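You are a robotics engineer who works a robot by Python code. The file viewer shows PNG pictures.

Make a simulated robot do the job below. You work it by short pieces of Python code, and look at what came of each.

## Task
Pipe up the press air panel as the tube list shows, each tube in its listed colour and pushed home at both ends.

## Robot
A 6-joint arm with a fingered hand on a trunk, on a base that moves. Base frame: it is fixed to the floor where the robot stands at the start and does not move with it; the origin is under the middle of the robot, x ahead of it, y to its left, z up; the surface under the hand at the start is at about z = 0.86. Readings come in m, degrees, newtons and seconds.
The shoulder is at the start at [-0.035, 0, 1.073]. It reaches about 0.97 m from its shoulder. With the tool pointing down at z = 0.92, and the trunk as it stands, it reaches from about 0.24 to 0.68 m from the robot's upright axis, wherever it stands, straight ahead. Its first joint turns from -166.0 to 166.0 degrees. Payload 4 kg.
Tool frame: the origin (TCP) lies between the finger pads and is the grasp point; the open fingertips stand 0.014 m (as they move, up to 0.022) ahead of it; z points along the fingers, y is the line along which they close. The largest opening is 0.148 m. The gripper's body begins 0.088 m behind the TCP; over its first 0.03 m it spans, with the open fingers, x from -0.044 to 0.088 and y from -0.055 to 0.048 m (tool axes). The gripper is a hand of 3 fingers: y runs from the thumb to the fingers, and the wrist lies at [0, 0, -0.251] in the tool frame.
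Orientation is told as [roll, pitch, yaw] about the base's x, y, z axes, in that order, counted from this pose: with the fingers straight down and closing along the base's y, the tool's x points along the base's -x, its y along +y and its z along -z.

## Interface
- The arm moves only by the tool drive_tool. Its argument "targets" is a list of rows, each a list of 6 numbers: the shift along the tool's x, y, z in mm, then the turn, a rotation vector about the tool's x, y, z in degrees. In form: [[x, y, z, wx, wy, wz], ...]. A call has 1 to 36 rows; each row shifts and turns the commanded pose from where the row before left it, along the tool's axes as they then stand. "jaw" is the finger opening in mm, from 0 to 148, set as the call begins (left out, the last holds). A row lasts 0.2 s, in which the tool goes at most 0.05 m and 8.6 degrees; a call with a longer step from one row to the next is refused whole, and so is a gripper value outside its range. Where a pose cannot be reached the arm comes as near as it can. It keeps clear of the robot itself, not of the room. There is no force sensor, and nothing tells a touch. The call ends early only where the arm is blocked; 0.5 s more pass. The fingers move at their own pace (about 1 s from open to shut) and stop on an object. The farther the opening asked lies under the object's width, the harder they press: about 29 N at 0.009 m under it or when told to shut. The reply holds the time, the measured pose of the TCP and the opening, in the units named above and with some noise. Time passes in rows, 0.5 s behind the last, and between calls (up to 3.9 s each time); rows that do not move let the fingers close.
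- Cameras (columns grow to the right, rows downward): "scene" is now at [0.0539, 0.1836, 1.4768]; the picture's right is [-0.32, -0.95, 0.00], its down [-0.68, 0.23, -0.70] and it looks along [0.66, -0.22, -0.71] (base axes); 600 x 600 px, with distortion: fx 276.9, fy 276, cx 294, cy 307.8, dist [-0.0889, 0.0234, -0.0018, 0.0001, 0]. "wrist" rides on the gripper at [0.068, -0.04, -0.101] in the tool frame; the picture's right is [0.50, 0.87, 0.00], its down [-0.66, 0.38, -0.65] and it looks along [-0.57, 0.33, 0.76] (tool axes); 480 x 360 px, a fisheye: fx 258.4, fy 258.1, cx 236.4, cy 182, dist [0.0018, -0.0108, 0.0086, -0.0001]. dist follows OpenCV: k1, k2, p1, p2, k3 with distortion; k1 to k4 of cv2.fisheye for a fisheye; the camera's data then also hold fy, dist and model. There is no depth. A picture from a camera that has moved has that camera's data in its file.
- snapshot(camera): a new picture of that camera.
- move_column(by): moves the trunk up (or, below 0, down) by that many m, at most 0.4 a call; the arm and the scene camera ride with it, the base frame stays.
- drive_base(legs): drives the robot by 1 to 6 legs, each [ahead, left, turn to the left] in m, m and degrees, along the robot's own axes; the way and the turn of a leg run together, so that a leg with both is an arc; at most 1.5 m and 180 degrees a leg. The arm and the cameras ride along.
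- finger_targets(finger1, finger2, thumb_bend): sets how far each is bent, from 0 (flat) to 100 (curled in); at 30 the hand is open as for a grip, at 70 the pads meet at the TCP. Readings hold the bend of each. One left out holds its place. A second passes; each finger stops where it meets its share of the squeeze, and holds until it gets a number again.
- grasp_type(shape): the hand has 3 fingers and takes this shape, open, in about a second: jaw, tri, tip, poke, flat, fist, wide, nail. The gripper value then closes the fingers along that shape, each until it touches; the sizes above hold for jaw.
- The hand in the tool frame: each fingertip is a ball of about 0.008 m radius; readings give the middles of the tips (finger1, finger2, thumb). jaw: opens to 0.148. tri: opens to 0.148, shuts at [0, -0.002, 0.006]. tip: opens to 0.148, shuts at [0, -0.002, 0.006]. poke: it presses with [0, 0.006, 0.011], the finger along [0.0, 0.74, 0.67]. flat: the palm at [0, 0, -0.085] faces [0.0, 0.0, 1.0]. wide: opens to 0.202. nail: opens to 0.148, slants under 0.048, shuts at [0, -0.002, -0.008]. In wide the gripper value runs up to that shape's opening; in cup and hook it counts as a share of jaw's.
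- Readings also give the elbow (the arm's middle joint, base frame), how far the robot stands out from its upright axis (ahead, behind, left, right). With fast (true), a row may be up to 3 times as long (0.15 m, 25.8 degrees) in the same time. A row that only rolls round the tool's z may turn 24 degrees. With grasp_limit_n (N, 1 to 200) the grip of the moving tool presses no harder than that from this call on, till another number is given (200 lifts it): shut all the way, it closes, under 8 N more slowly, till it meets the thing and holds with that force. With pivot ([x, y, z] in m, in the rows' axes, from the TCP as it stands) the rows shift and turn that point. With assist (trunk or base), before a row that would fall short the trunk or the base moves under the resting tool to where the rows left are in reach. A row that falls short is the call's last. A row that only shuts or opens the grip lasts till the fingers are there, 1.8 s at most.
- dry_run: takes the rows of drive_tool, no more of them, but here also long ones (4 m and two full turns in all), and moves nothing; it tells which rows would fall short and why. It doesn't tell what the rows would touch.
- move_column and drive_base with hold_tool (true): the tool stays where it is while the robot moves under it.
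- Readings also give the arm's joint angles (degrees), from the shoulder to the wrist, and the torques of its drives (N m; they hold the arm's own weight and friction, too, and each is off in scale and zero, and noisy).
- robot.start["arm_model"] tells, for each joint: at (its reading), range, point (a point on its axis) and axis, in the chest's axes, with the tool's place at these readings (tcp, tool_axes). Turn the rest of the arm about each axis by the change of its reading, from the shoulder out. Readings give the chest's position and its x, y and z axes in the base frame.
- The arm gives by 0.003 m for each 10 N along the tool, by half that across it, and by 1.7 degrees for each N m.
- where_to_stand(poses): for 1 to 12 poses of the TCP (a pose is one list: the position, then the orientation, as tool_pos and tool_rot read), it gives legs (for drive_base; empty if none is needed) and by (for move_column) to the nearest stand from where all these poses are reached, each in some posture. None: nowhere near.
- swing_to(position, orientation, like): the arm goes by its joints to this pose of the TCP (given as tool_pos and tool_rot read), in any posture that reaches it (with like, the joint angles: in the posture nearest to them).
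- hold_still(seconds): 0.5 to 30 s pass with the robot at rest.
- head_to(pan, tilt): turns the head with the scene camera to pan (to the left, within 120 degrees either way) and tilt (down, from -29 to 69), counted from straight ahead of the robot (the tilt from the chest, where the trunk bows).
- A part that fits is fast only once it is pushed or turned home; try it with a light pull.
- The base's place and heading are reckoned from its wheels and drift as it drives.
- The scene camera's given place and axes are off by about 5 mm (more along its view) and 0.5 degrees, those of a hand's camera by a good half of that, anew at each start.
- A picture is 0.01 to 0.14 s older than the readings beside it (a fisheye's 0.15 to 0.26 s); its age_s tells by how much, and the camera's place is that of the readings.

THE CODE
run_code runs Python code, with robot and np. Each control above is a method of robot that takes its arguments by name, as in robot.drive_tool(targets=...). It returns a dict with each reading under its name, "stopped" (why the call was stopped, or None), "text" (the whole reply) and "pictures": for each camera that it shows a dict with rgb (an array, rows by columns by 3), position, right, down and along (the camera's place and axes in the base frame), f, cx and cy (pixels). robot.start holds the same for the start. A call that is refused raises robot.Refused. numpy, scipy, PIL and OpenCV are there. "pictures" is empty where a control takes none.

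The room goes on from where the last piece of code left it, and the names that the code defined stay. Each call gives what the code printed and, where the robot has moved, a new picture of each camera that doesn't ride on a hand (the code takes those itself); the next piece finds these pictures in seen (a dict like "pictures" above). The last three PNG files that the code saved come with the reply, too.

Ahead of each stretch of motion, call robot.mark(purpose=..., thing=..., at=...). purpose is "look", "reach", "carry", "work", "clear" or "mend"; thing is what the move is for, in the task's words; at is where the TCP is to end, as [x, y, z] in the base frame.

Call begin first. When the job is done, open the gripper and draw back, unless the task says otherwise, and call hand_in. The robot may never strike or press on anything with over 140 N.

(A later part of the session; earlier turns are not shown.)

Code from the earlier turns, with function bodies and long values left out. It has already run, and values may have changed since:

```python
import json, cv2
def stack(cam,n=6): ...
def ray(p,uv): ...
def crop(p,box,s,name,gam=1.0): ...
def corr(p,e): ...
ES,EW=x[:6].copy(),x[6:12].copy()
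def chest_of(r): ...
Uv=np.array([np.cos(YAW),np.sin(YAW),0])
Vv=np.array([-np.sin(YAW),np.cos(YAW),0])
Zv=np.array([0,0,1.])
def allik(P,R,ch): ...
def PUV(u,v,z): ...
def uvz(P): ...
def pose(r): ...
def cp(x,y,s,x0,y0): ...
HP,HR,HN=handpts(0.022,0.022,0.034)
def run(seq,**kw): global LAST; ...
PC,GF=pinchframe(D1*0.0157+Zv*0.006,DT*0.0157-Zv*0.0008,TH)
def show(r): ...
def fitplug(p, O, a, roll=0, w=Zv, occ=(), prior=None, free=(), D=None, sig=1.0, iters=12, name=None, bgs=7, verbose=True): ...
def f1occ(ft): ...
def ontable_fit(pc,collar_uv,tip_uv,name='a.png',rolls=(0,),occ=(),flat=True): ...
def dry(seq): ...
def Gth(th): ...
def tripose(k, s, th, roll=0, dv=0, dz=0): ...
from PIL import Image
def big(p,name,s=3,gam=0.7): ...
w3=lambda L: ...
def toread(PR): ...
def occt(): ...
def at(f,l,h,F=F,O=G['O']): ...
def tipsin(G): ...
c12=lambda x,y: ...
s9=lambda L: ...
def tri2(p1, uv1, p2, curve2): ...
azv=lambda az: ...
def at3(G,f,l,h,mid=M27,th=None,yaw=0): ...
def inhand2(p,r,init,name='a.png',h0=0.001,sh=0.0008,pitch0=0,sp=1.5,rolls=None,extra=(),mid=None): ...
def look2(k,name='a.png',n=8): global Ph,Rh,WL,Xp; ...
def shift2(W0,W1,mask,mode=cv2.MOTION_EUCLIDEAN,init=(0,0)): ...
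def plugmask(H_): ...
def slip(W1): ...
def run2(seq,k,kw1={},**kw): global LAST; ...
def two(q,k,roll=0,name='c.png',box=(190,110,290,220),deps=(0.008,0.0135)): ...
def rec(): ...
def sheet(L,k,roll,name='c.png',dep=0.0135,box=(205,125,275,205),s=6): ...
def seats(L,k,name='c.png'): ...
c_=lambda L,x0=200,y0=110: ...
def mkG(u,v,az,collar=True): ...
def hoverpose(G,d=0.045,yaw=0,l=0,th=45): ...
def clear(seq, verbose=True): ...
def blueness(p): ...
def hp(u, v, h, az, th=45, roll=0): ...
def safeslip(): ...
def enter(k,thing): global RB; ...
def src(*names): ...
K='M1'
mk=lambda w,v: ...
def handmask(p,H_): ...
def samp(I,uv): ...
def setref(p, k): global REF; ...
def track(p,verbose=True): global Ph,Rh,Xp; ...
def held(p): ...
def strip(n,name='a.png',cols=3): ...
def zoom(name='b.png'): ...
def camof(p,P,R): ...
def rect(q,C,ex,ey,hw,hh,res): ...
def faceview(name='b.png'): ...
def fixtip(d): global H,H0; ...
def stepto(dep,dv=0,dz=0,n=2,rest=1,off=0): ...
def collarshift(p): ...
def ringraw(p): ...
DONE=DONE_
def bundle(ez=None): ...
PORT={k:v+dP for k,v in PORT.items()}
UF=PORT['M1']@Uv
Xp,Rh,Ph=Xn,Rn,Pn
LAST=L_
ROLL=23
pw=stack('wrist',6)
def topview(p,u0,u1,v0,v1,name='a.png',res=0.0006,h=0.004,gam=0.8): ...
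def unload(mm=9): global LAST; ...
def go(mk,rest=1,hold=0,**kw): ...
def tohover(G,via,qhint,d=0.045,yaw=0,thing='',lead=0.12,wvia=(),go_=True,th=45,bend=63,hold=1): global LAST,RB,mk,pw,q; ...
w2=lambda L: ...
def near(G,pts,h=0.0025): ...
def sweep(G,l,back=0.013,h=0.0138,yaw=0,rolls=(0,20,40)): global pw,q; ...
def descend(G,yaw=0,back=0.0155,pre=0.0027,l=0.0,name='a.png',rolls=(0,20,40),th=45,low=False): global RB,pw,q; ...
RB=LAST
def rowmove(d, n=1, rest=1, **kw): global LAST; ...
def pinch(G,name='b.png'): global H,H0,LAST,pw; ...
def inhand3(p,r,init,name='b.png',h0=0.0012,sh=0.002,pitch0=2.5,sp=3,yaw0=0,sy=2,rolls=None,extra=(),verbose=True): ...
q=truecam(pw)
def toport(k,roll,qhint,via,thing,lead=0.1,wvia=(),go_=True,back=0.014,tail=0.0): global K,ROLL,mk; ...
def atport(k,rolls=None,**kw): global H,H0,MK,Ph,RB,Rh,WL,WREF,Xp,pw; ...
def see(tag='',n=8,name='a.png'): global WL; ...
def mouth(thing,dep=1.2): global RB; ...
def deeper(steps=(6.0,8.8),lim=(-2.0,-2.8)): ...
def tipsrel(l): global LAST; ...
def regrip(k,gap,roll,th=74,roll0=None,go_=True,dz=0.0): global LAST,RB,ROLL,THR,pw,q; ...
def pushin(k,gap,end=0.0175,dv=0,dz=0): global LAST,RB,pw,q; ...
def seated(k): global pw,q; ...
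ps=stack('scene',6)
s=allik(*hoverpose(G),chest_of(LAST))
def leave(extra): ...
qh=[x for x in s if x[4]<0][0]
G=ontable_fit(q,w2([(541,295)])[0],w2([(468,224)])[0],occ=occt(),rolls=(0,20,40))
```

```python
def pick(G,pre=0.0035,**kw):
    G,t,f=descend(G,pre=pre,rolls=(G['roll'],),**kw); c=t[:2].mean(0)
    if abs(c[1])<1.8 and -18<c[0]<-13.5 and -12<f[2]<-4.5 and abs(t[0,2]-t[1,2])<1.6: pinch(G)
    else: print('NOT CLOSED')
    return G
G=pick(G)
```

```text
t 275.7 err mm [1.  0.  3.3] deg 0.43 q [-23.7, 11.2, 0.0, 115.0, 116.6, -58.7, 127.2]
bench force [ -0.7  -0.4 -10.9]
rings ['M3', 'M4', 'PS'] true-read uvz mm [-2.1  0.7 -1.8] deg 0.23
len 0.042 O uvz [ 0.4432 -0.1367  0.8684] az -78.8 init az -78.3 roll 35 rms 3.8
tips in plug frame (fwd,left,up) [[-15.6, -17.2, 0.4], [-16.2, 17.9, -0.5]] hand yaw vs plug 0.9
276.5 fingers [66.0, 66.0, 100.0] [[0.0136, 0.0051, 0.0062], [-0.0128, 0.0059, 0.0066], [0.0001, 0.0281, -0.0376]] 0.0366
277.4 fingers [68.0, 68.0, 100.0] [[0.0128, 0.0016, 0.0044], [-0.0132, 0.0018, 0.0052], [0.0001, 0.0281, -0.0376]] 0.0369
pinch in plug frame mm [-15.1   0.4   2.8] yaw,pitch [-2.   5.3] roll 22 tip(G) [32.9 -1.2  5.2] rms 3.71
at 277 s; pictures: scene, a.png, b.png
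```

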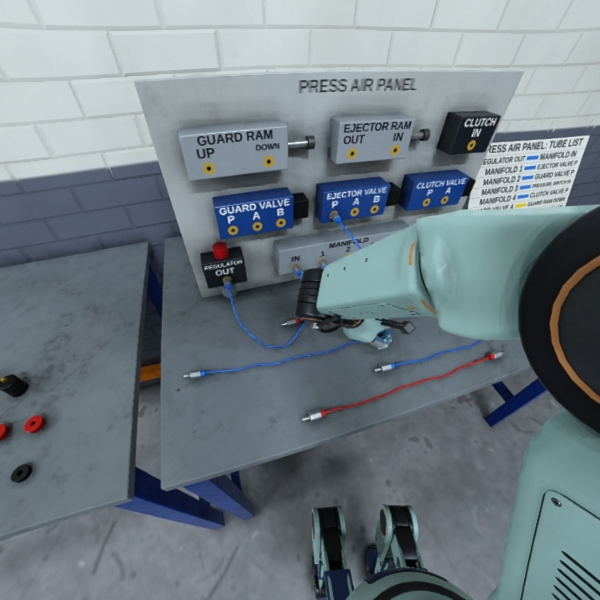

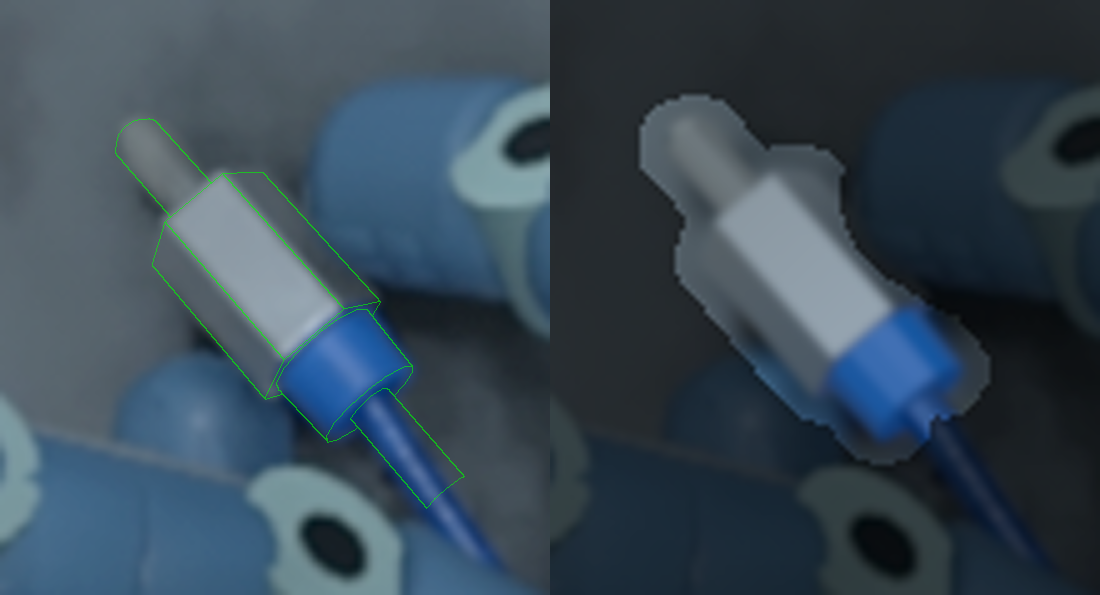

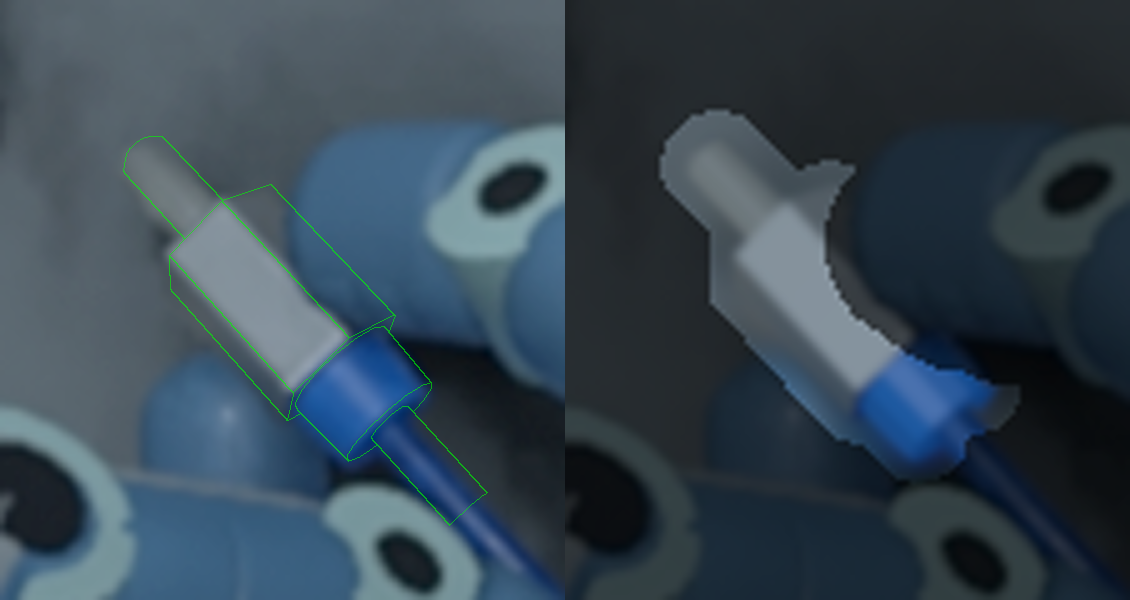

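```python
X0=pose(LAST)[0]+pose(LAST)[1]@PC
VIA=[X0+Zv*0.03-Vv*0.008,PUV(.49,-.175,.935),PUV(.56,-.15,.942)]
toport('M2',15,[-10,5,110,64,28,115],VIA,'',go_=False,tail=0.1)
pc=corr(ps,ES)
for px in [(355,318),(372,300),(374,280),(366,255),(352,235)]:
    d=ray(pc,px)[0]; print(px,[uvz(pc['position']+d*(z-pc['position'][2])/d[2]).round(3).tolist() for z in (.865,.90,.95,1.0)])
```

```text
[array([  5.,   9., 102.,  54.,  34., 122.]), array([   5.,    9.,  102., -126.,  -34.,  -58.])]
[ 0.442 -0.123  0.875] az -78 el 0 roll 1
[ 0.443 -0.131  0.899] az -69 el 0 roll 6
[ 0.463 -0.156  0.923] az -57 el 1 roll 12
[ 0.497 -0.176  0.936] az -43 el 2 roll 15
[ 0.535 -0.169  0.94 ] az -29 el 1 roll 16
[ 0.559 -0.152  0.942] az -15 el -1 roll 15
[ 0.566 -0.131  0.942] az -1 el -4 roll 15
[ 0.574 -0.107  0.94 ] az 3 el -5 roll 15
[ 0.574 -0.107  0.94 ] az 3 el -5 roll 15
rows 15 ok True ikerr 0.0 qend [  5.   9. 102.  54.  34. 122.] min [-24.  -4. 102.  54. -59. 122.] max [  7.  12. 126. 117.  34. 128.] step [ 6.  5.  5.  7. 10.  1.] zmin 0.8657 umax 0.5818
panel clearance mm 39.3 (14, 'f21')
(355, 318) [[0.491, -0.084, 0.865], [0.465, -0.066, 0.9], [0.429, -0.039, 0.95], [0.392, -0.012, 1.0]]
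(372, 300) [[0.533, -0.151, 0.865], [0.504, -0.127, 0.9], [0.463, -0.094, 0.95], [0.422, -0.06, 1.0]]
(374, 280) [[0.599, -0.192, 0.865], [0.565, -0.165, 0.9], [0.517, -0.128, 0.95], [0.47, -0.09, 1.0]]
(366, 255) [[0.705, -0.223, 0.865], [0.664, -0.194, 0.9], [0.606, -0.153, 0.95], [0.547, -0.112, 1.0]]
(352, 235) [[0.815, -0.229, 0.865], [0.766, -0.2, 0.9], [0.696, -0.158, 0.95], [0.626, -0.117, 1.0]]
at 277 s; pictures: none, as the robot has not moved
```

```python
e=toport('M2',15,[5,9,102,54,34,122],VIA,'blue tube, first end to manifold 2',tail=0.1)
```

```text
t 280.9 err mm [-1.2 -2.2 -0.2] deg 0.41 q [5.4, 8.7, 0.0, 102.4, 55.4, 34.6, 120.6]
280.9 fingers [68.0, 68.0, 100.0] [[0.0134, 0.0026, 0.0055], [-0.0132, 0.0018, 0.0052], [0.0001, 0.0281, -0.0376]] 0.0369
pinch in plug frame mm [-14.9  -0.    1.2] yaw,pitch [-0.3  3.1] roll 26 tip(G) [32.7 -0.2  4.9] rms 3.71
  M2 [-0.1 -0.5] q 0.037 r 9.63 True
rings ['M2', 'M3'] cam shift uvz mm [0.4 0.5 0.2] res px [ 0.07  0.   -0.06 -0.  ]
tip-port uvz mm [-16.5  -1.4  -0.7] yaw,pitch [ 2.3 -1.3]
patches [('M2', 1472), ('M3', 811), ('GA', 837), ('GB', 1472)]
at 281 s; pictures: scene, b.png, w.png
```

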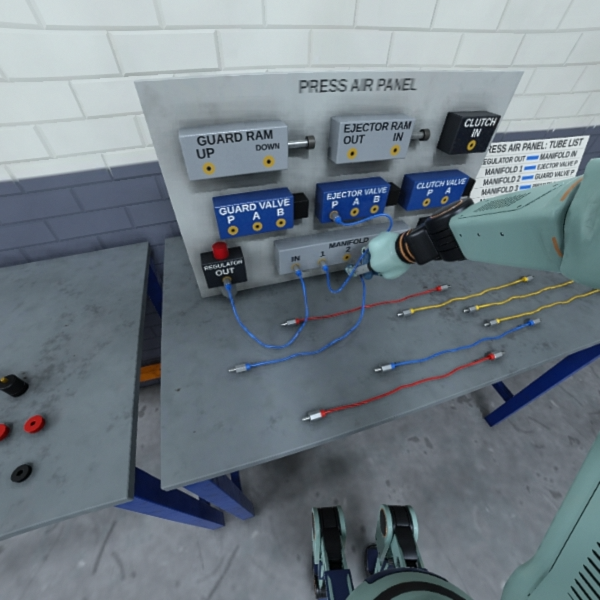

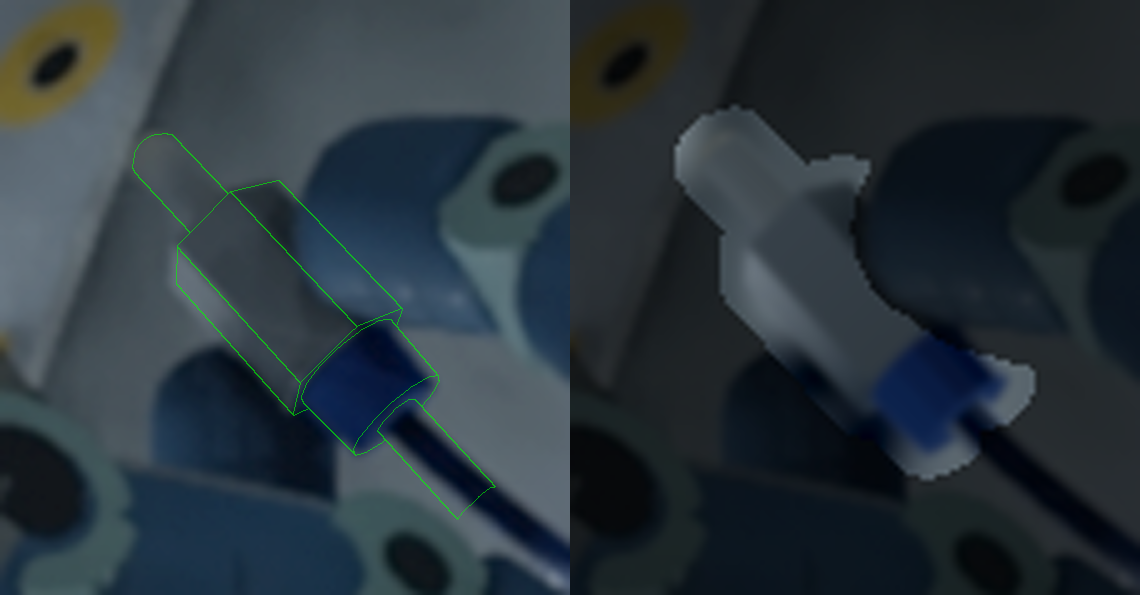

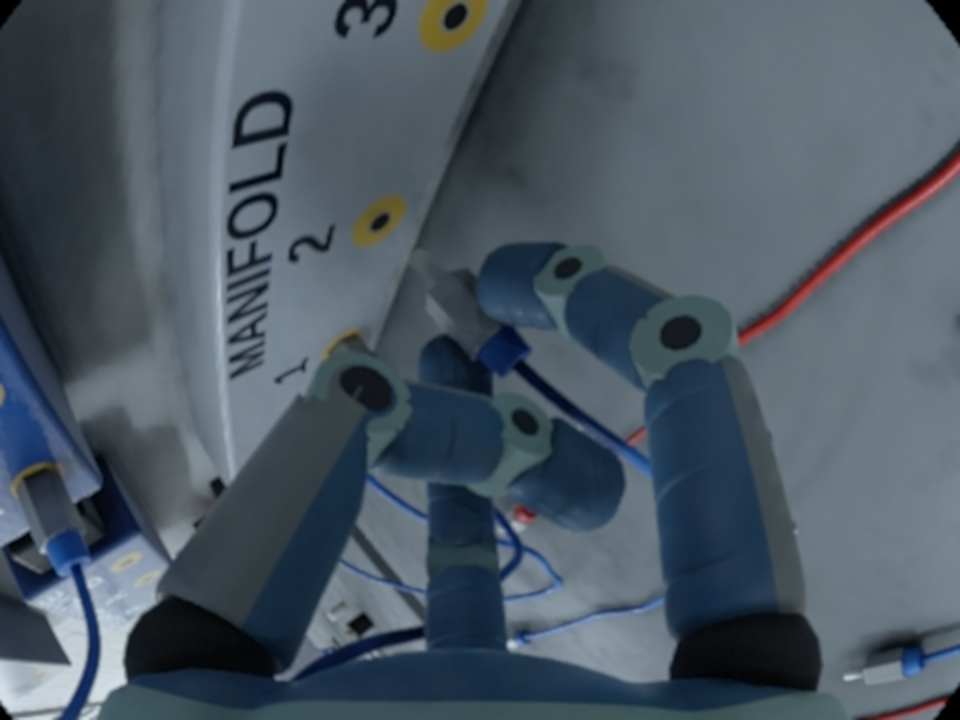

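```python
def upvz(x): return dict(dv=-x*np.sin(np.radians(ROLL)),dz=x*np.cos(np.radians(ROLL)))
def enter(thing,first=True):
    n=0
    if first:
        eh,s,cc,f=mouth(thing,2.0); n=1
        if s[0]<-1.2 or cc<0.9: print('HALT at mouth'); return None
    for d,up,lim in ((4.5,0.4,-1.7),(7.0,0.9,-2.2),(9.3,1.3,-3.0)):
        stepto(d,n=3,**upvz(up)); eh,s,cc,f=see(str(d)); n+=1
        if s[0]<lim or cc<0.88 or abs(s[1])>1.5: print('HALT'); break
        if eh[0]+s[0]>6.6: break
    strip(n,cols=2 if n>2 else 1); return eh[0]+s[0]
dep=enter('blue tube into manifold 2')
```

```text
t 282.3 err mm [-0.1  2.2 -1.4] deg 0.52 q [3.5, 10.1, 0.0, 100.5, 54.6, 31.6, 124.0]
mouth hand [ 2.6  0.6 -0.4] collar shift fwd,side [-0.   0.2] cc 0.986 depth 2.6 F [0.8 0.6 0.8]
t 283.7 err mm [-0.5 -2.  -0.1] deg 0.14 q [3.6, 10.3, 0.0, 100.1, 54.4, 31.8, 124.3]
4.5 hand [ 3.6 -0.1  0.7] collar shift fwd,side [-0.3  0. ] cc 0.983 depth 3.3 F [ 2.2 -0.2  0.8]
t 284.5 err mm [-0.4 -0.3  2.3] deg 0.19 q [3.4, 10.6, 0.0, 99.5, 53.8, 31.8, 124.9]
7.0 hand [ 5.3 -0.5  1.6] collar shift fwd,side [-1.  -0.2] cc 0.973 depth 4.3 F [4.2 0.4 1.1]
t 285.4 err mm [-1.   0.6 -0.7] deg 0.0 q [3.3, 11.2, 0.0, 98.7, 53.5, 31.9, 125.3]
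9.3 hand [ 9.2 -0.3  1. ] collar shift fwd,side [-1.3 -0.6] cc 0.988 depth 7.8 F [4.2 0.1 1.8]
at 285 s; pictures: scene, a.png
```

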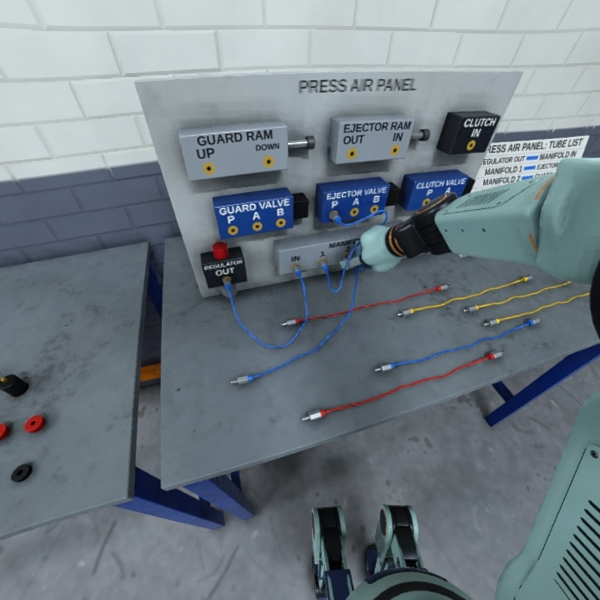

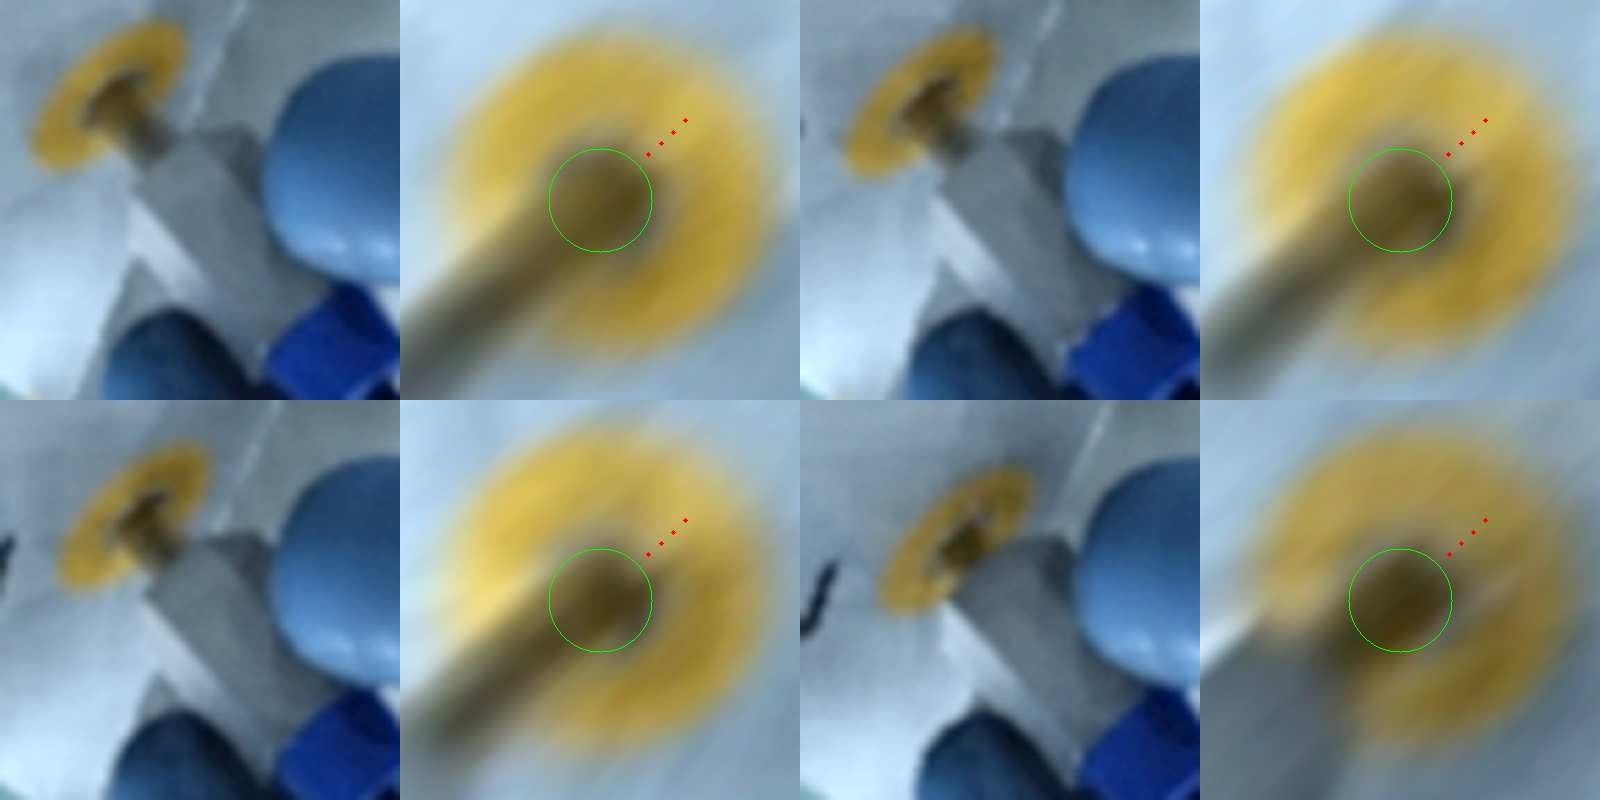

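```python
GAP=0.014-dep*1e-3; print(allik(*tripose(K,0.038,74,17),chest_of(LAST))); regrip(K,GAP,17,dz=0.002); big(pw,'w.png',2)
```

```text
[array([   4.,   11.,  126.,  -34.,  -48., -144.]), array([  4.,  11., 126., 146.,  48.,  36.])]
t 288.7 err mm [-0.2  0.9  0.7] deg 0.31 q [3.6, 10.3, 0.0, 125.6, 145.5, 47.3, 36.0]
rings ['M3', 'EA', 'EB'] true-read uvz mm [-1.8 -1.9 -0.5] deg 0.14
P3 [-38.1   0.4   2.2]
at 289 s; pictures: scene, c.png, w.png
```

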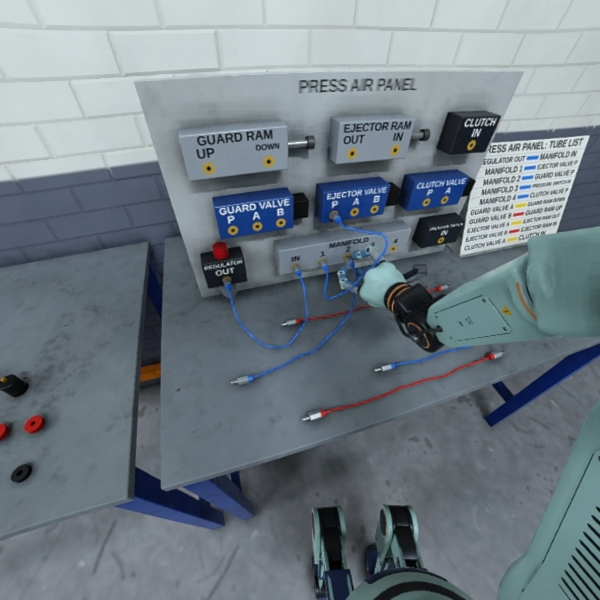

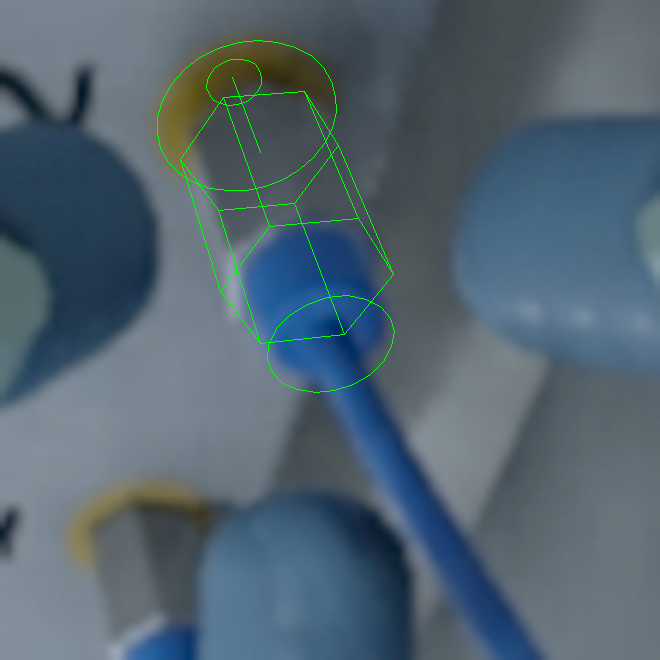

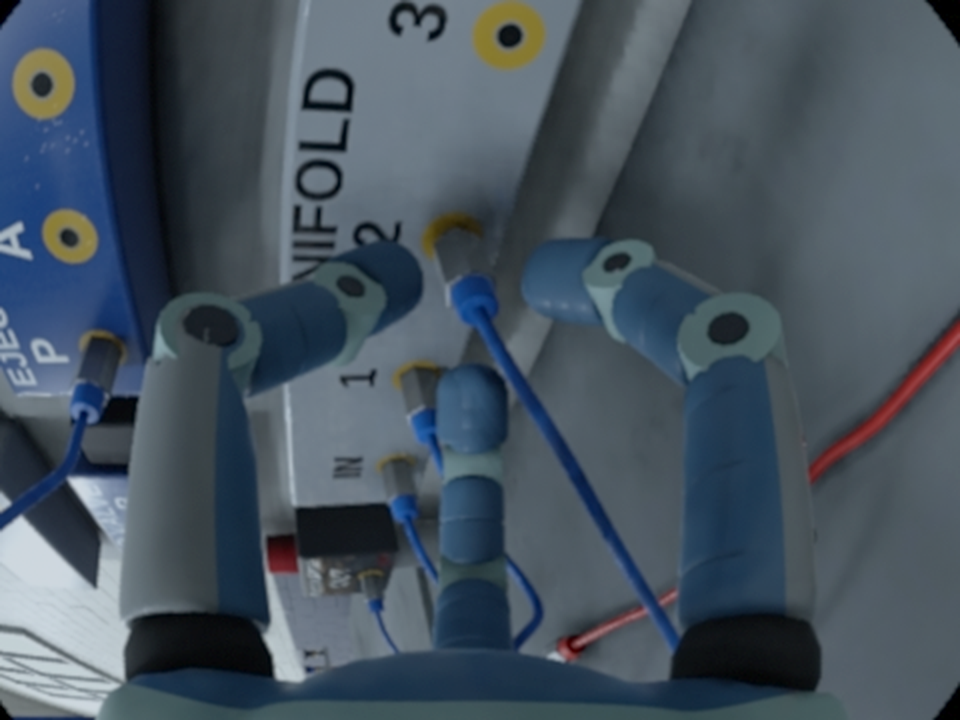

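```python
def pushin(k,gap,end=0.0145,up=2.5):
    global LAST,RB,pw,q
    o=upvz(up*1e-3); T=lambda s_: toread(tripose(k,s_,THR,ROLL,**o)); s=gap+0.0305
    A=[T(s),T(s)]; B=[T(x) for x in np.linspace(s,end,7)[1:]]
    if not dry(A+B): raise RuntimeError('dry')
    RB=LAST; run(A+B+[B[-1]]*2,jaw=0); return seated(k)
f=pushin(K,0.0058,end=0.0155)
```

```text
t 290.8 err mm [-6.7 -2.3  0.6] deg 0.22 q [2.8, 11.9, 0.0, 122.5, 146.2, 45.6, 36.8]
290.8 jaw [67.0, 67.0, 69.0] [[0.0129, 0.0079, 0.0064], [-0.0107, 0.0079, 0.0064], [0.0002, -0.0089, 0.0057]] 0.0081
F [14.6  1.2 -1.6] P3 [-21.4  -1.    3.3] tips u [-23.3 -23.2 -19.3]
at 291 s; pictures: scene, c.png
```

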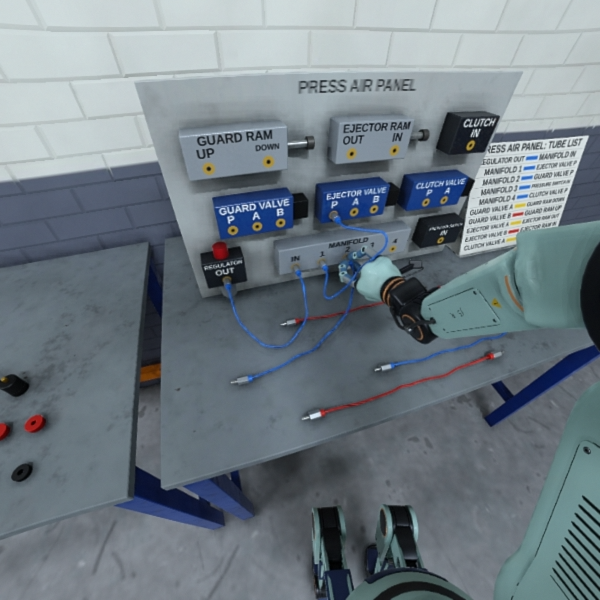

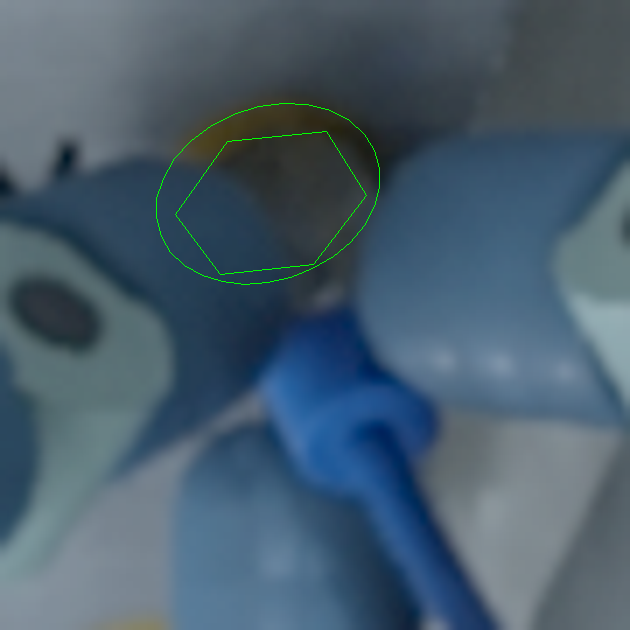

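```python
def collardepth(q,k,gap0=0.001,name='c.png',col=None,occ=True):
    # plug on the port axis: fit gap, small tilt and roll to the picture
    O=PORT[k]-Uv*gap0
    def prior(O_,F):
        t=O_+F[:,0]*0.008-PORT[k]; return 3*np.array([t@Vv/0.0004,t@Zv/0.0004,F[:,0]@Vv/0.012,F[:,0]@Zv/0.012])
    oc=[]
    if occ:
        ft=np.array(LAST['fingertips']); oc=[(Ph+Rh@X,r_) for X,r_ in f1occ(ft)]+[(Ph+Rh@(ft[2]+np.array([0,-0.012,-0.012])*f_),0.0105) for f_ in (0,0.5,1)]
    fs=[fitplug(q,O,Uv,ro,occ=oc,prior=prior,verbose=False,iters=8,bgs=10) for ro in (0,20,40)]; f=min(fs,key=lambda f:f['rms'])
    f=fitplug(q,f['O'],f['a'],f['roll'],occ=oc,prior=prior,verbose=False,name=name,bgs=10); print(k,'gap mm',round((PORT[k]-f['O'])@Uv*1000,1),'off',(uvz(f['O']-PORT[k])*1000).round(1)[1:],'rms',round(f['rms'],1)); return f
f=collardepth(q,K); f=collardepth(q,'EP',name='b.png',occ=False)
```

```text
M2 gap mm 1.2 off [-0.  -0.3] rms 5.4
EP gap mm 0.6 off [0.1 0.2] rms 9.0
at 291 s; pictures: c.png, b.png
```

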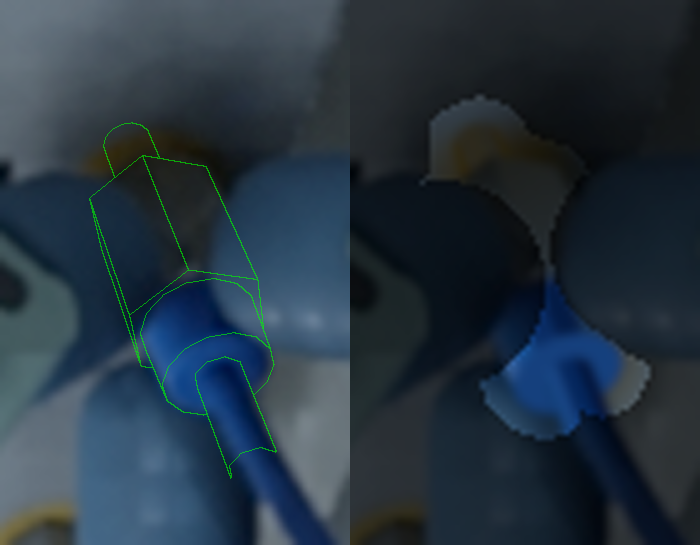

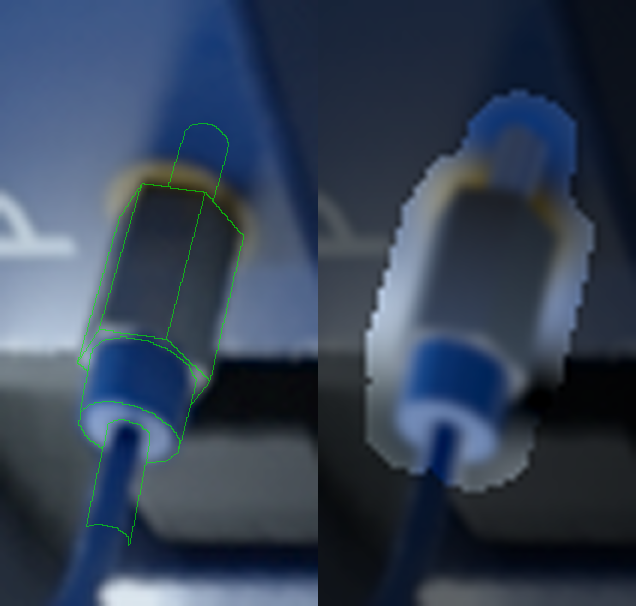

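```python
q_a=q; rowmove(Uv*0.005,n=2,rest=2); f=seated(K); f=collardepth(q,K,name='b.png')
ims=[(255*(np.clip(rect(x,PORT[K]-Uv*0.014,np.cross(Uv,x['position']-PORT[K])/np.linalg.norm(np.cross(Uv,x['position']-PORT[K])),-Uv,0.016,0.03,0.0001)[0],0,255)/255)**0.55).astype(np.uint8) for x in (q_a,q)]
Image.fromarray(np.concatenate(ims,1)).save('a.png')
```

```text
291.7 jaw [67.0, 67.0, 69.0] [[0.0129, 0.0079, 0.0064], [-0.0119, 0.0083, 0.0052], [0.0002, -0.0089, 0.0057]] 0.0087
F [25.2  2.9 -3.1] P3 [-20.6  -1.1   3.5] tips u [-22.5 -23.6 -18.5]
M2 gap mm 1.0 off [ 0.1 -0.2] rms 5.6
at 292 s; pictures: scene, c.png, b.png, a.png
```

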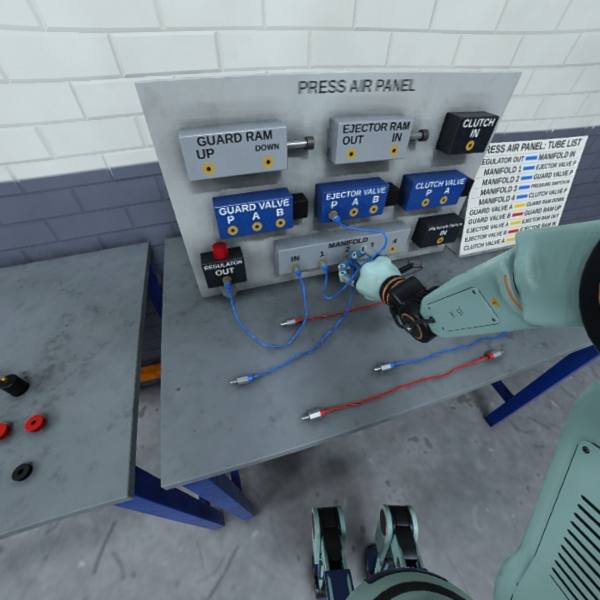

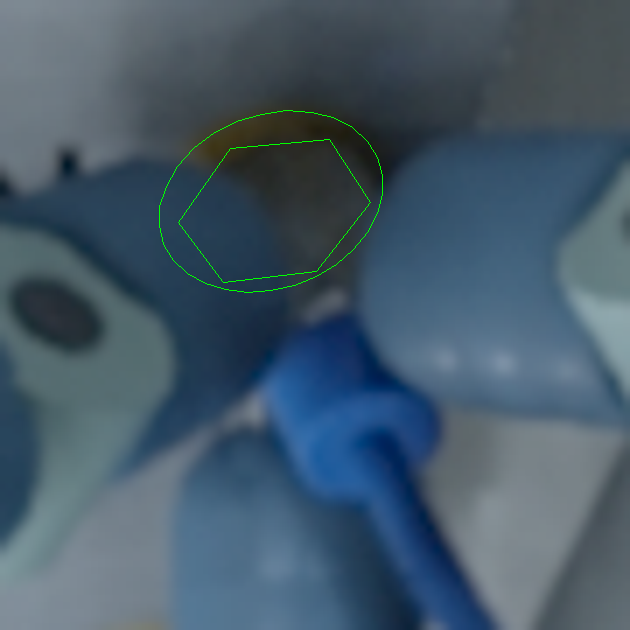

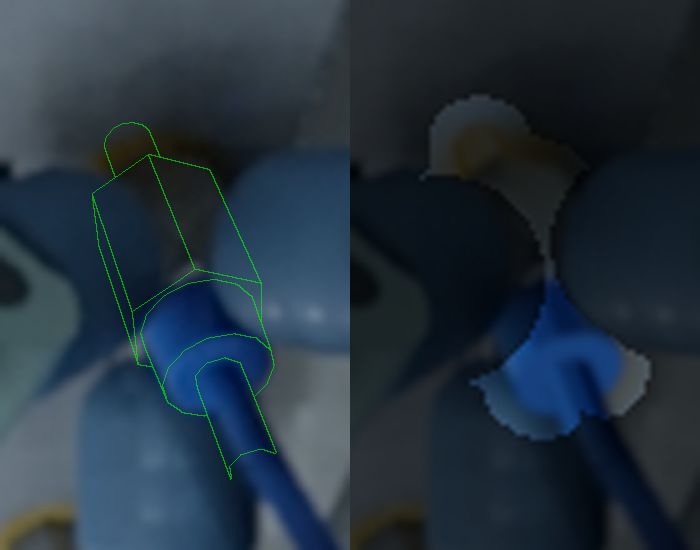

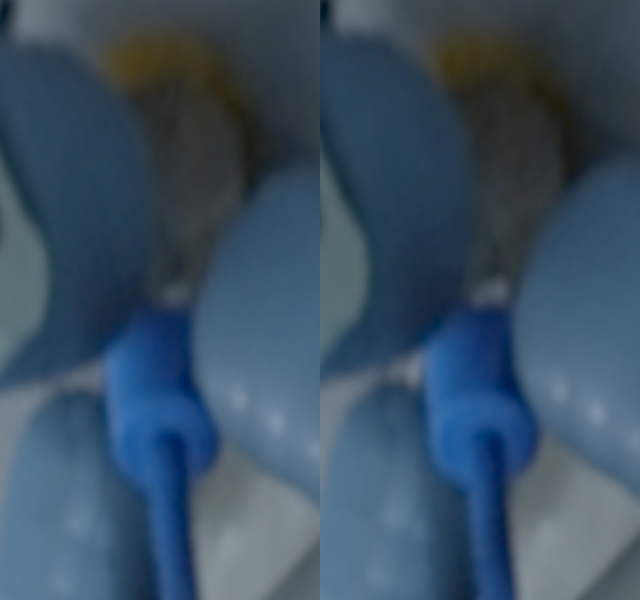

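```python
DONE.add('M2'); ps=stack('scene',6); topview(ps,0.26,0.64,-0.30,0.34,res=0.0006)
```

```text
at 292 s; pictures: a.png
```

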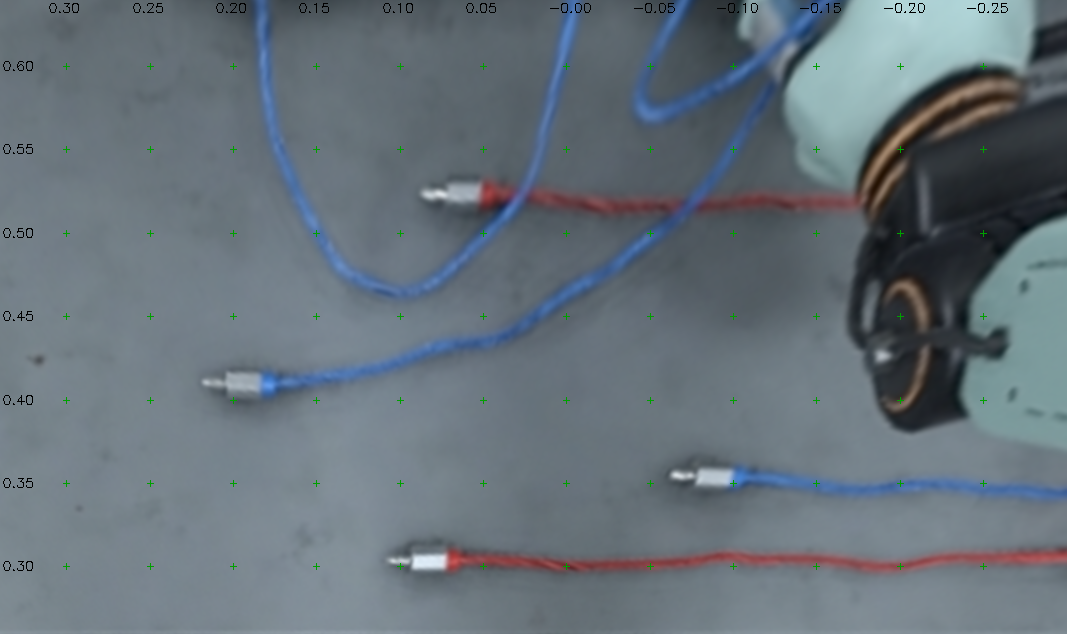

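```python
G=mkG(.408,.176,88); s=allik(*hoverpose(G),chest_of(LAST)); print(s); qh=[x for x in s if x[4]>0][0]
ex=[PUV(.47,-.08,.975),PUV(.42,.08,.955)]
if tohover(G,leave(ex),qh,lead=0.15,go_=False):
    unload(9); tohover(G,leave(ex),qh,lead=0.15,thing='blue tube, second plug')
```

```text
[array([-15.,   7., 114.,  50.,  60.,  58.]), array([ -15.,    7.,  114., -130.,  -60., -122.])]
[ 0.589 -0.105  0.941] az -10 el 27 roll 17
[ 0.531 -0.111  0.967] az -4 el 27 roll 13
[ 0.467 -0.078  0.975] az 11 el 24 roll 6
[ 0.441 -0.027  0.971] az 26 el 20 roll 2
[0.429 0.027 0.965] az 40 el 17 roll 1
[0.421 0.074 0.956] az 54 el 13 roll -1
[0.414 0.111 0.942] az 68 el 8 roll -1
[0.409 0.144 0.918] az 81 el 3 roll -1
[0.407 0.16  0.905] az 88 el 0 roll 0
[0.407 0.16  0.905] az 88 el 0 roll 0
rows 17 ok True ikerr 0.0 qend [-15.   7. 114.  50.  60.  58.] min [-15.  -9. 114.  50.  45.  37.] max [ 14.  12. 138. 146.  60.  58.] step [ 4.  5.  4. 11.  2.  2.] zmin 0.8951 umax 0.5966
panel clearance mm 40.6 (0, 't2')
unloaded F [ 5.6  3.3 -0.2]
t 297.1 err mm [ 1.1 -0.  -0.5] deg 0.25 q [-14.8, 6.7, 0.0, 114.0, 50.3, 60.0, 58.1]
rings [] true-read uvz mm [0.9 0.3 0.1] deg 0.13
at 298 s; pictures: scene, w.png
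```

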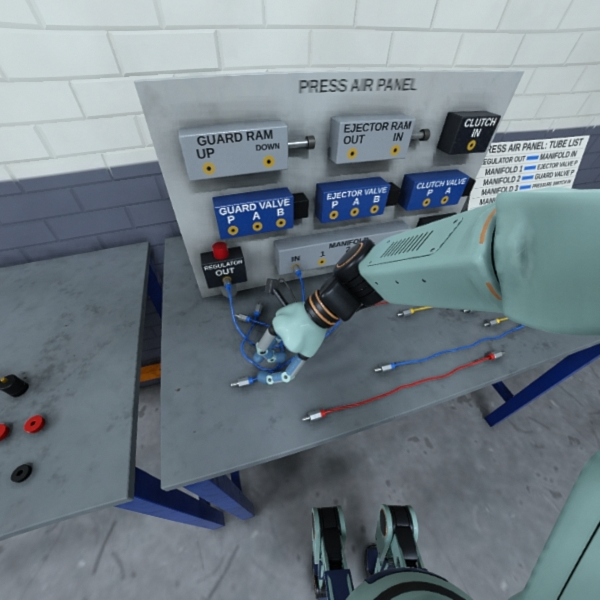

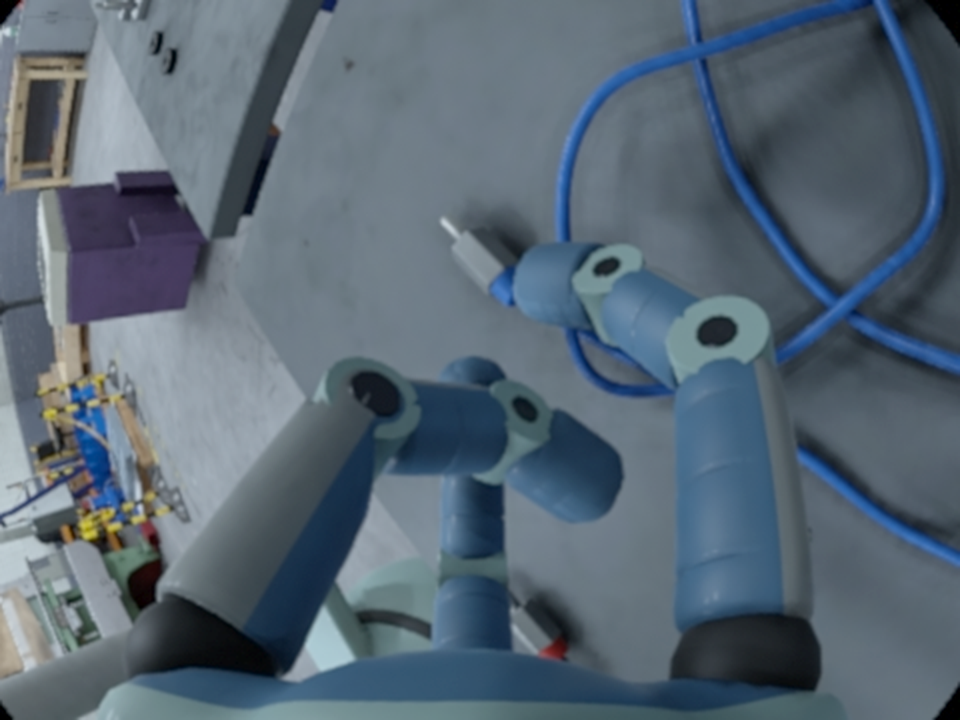

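```python
ps=stack('scene',8); crop(ps,(190,180,410,420),5,'a.png',0.8); topview(ps,0.26,0.66,-0.30,0.34,res=0.0006,name='b.png'); print(LAST['text'])
```

```text
time: 298.4
tool_pos: [0.3448, 0.2724, 0.9137]
tool_rot: [-45.0, 0.0, -165.0]
opening: 0.0352
shape: fingers
bend: [63.0, 63.0, 100.0]
fingertips: [[0.0185, 0.0101, 0.0058], [-0.0178, 0.0112, 0.0057], [0.0001, 0.0274, -0.0366]]
joint angles: [-14.7, 6.8, 0.0, 114.0, 50.4, 60.0, 58.1]
joint torques: [-1.24, -19.77, -0.09, -7.33, 0.4, 0.45, -0.07]
elbow: [0.1237, 0.0209, 1.2938]
trunk travel left (down, up): [-0.106, 0.211]
robot x, y, heading: [-0.0019, 0.0012, 0.3]
stands out: [0.452, 0.318, 0.334, 0.26]
chest position: [-0.0617, 0.0003, 0.9618]
chest axes: [[0.9769, 0.0, -0.2135], [0.0, 1.0, 0.0], [0.2135, 0.0, 0.9769]]
head pan, tilt: [0.1, 47.1]
at 298 s; pictures: a.png, b.png
```

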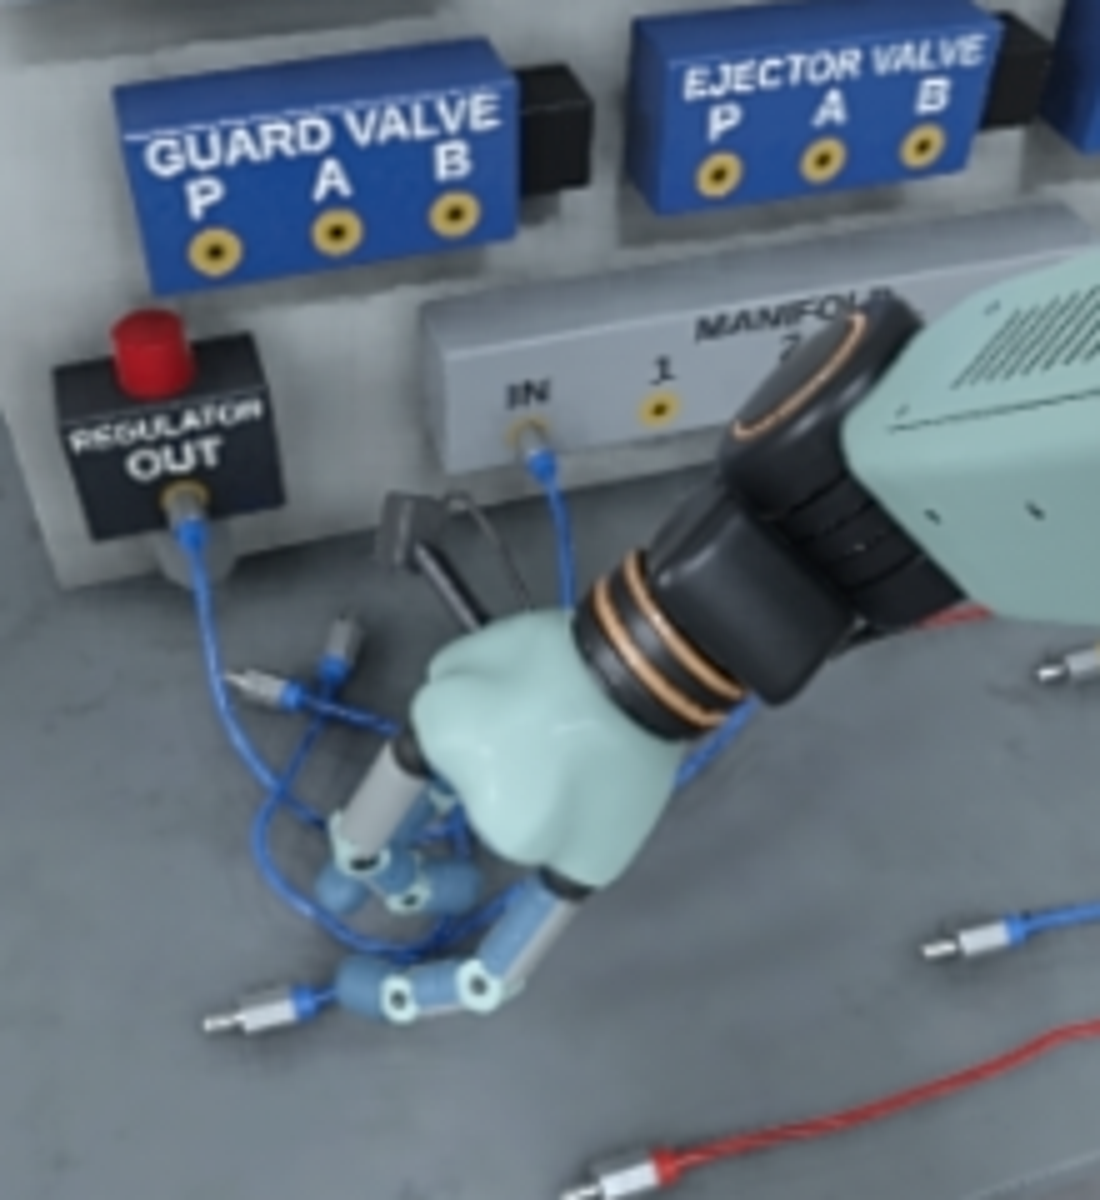

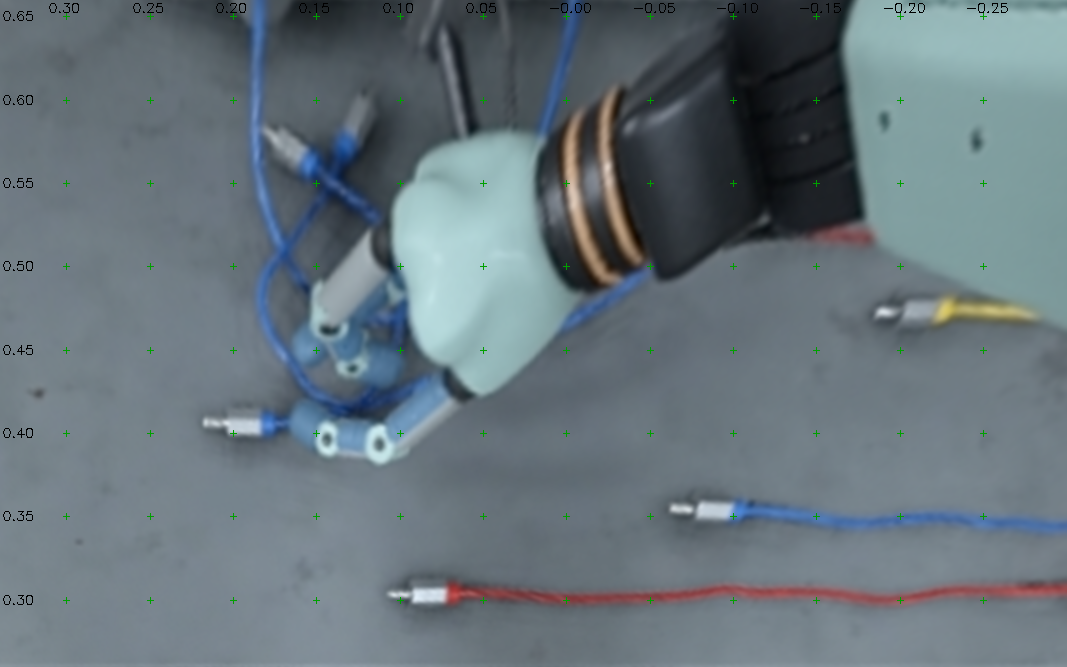

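```python
DONE-={'M1','EP'}
pc=corr(ps,ES)
I,_,xs,ys=rect(pc,PUV(UF,-0.10,1.08),-Vv,-Zv,0.40,0.20,0.0006); I=(255*(np.clip(I,0,255)/255)**0.8).astype(np.uint8).copy()
for v in np.arange(-0.45,0.30,0.05):
    x=int((-(v+0.10)+0.40)/0.0006); cv2.putText(I,'%.2f'%v,(x-18,12),0,0.45,(0,0,0),1)
    for z in np.arange(0.90,1.28,0.05): cv2.drawMarker(I,(x,int((1.08-z+0.20)/0.0006)),(0,200,0),0,6)
for z in np.arange(0.90,1.28,0.05): cv2.putText(I,'%.2f'%z,(2,int((1.08-z+0.20)/0.0006)+4),0,0.45,(0,0,0),1)
Image.fromarray(I).save('b.png')
c5=lambda x,y:cp(x,y,5,190,180)
GA_=ontable_fit(pc,c5(300,697),c5(228,682),name='a.png',rolls=(0,30)); GB_=ontable_fit(pc,c5(333,680),c5(352,612),name='c.png',rolls=(0,30))
for g in (GA_,GB_):
    P,R=hoverpose(g,0); print(allik(P,R,chest_of(LAST))); clear([(P,R)]); print('cam',uvz(P+HP[12:20]@R.T).min(0).round(3),uvz(P+HP[12:20]@R.T).max(0).round(3))
```

```text
len 0.0356 O uvz [0.5716 0.1703 0.8685] az 53.3 init az 58.6 roll 28 rms 8.5
len 0.0441 O uvz [0.5917 0.1234 0.8684] az -25.1 init az -23.7 roll 4 rms 3.4
[array([-19.,  17., 105.,  64.,  34.,  77.]), array([ -19.,   17.,  105., -116.,  -34., -103.])]
panel clearance mm 7.4 (0, 'cam')
cam [0.583 0.058 0.973] [0.613 0.096 1.012]
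[array([-42.,  19., 104., -77.,  41., -73.]), array([-42.,  19., 104., 103., -41., 107.])]
panel clearance mm 37.3 (0, 'f21')
cam [0.485 0.061 0.973] [0.525 0.096 1.012]
at 298 s; pictures: b.png, a.png, c.png
```

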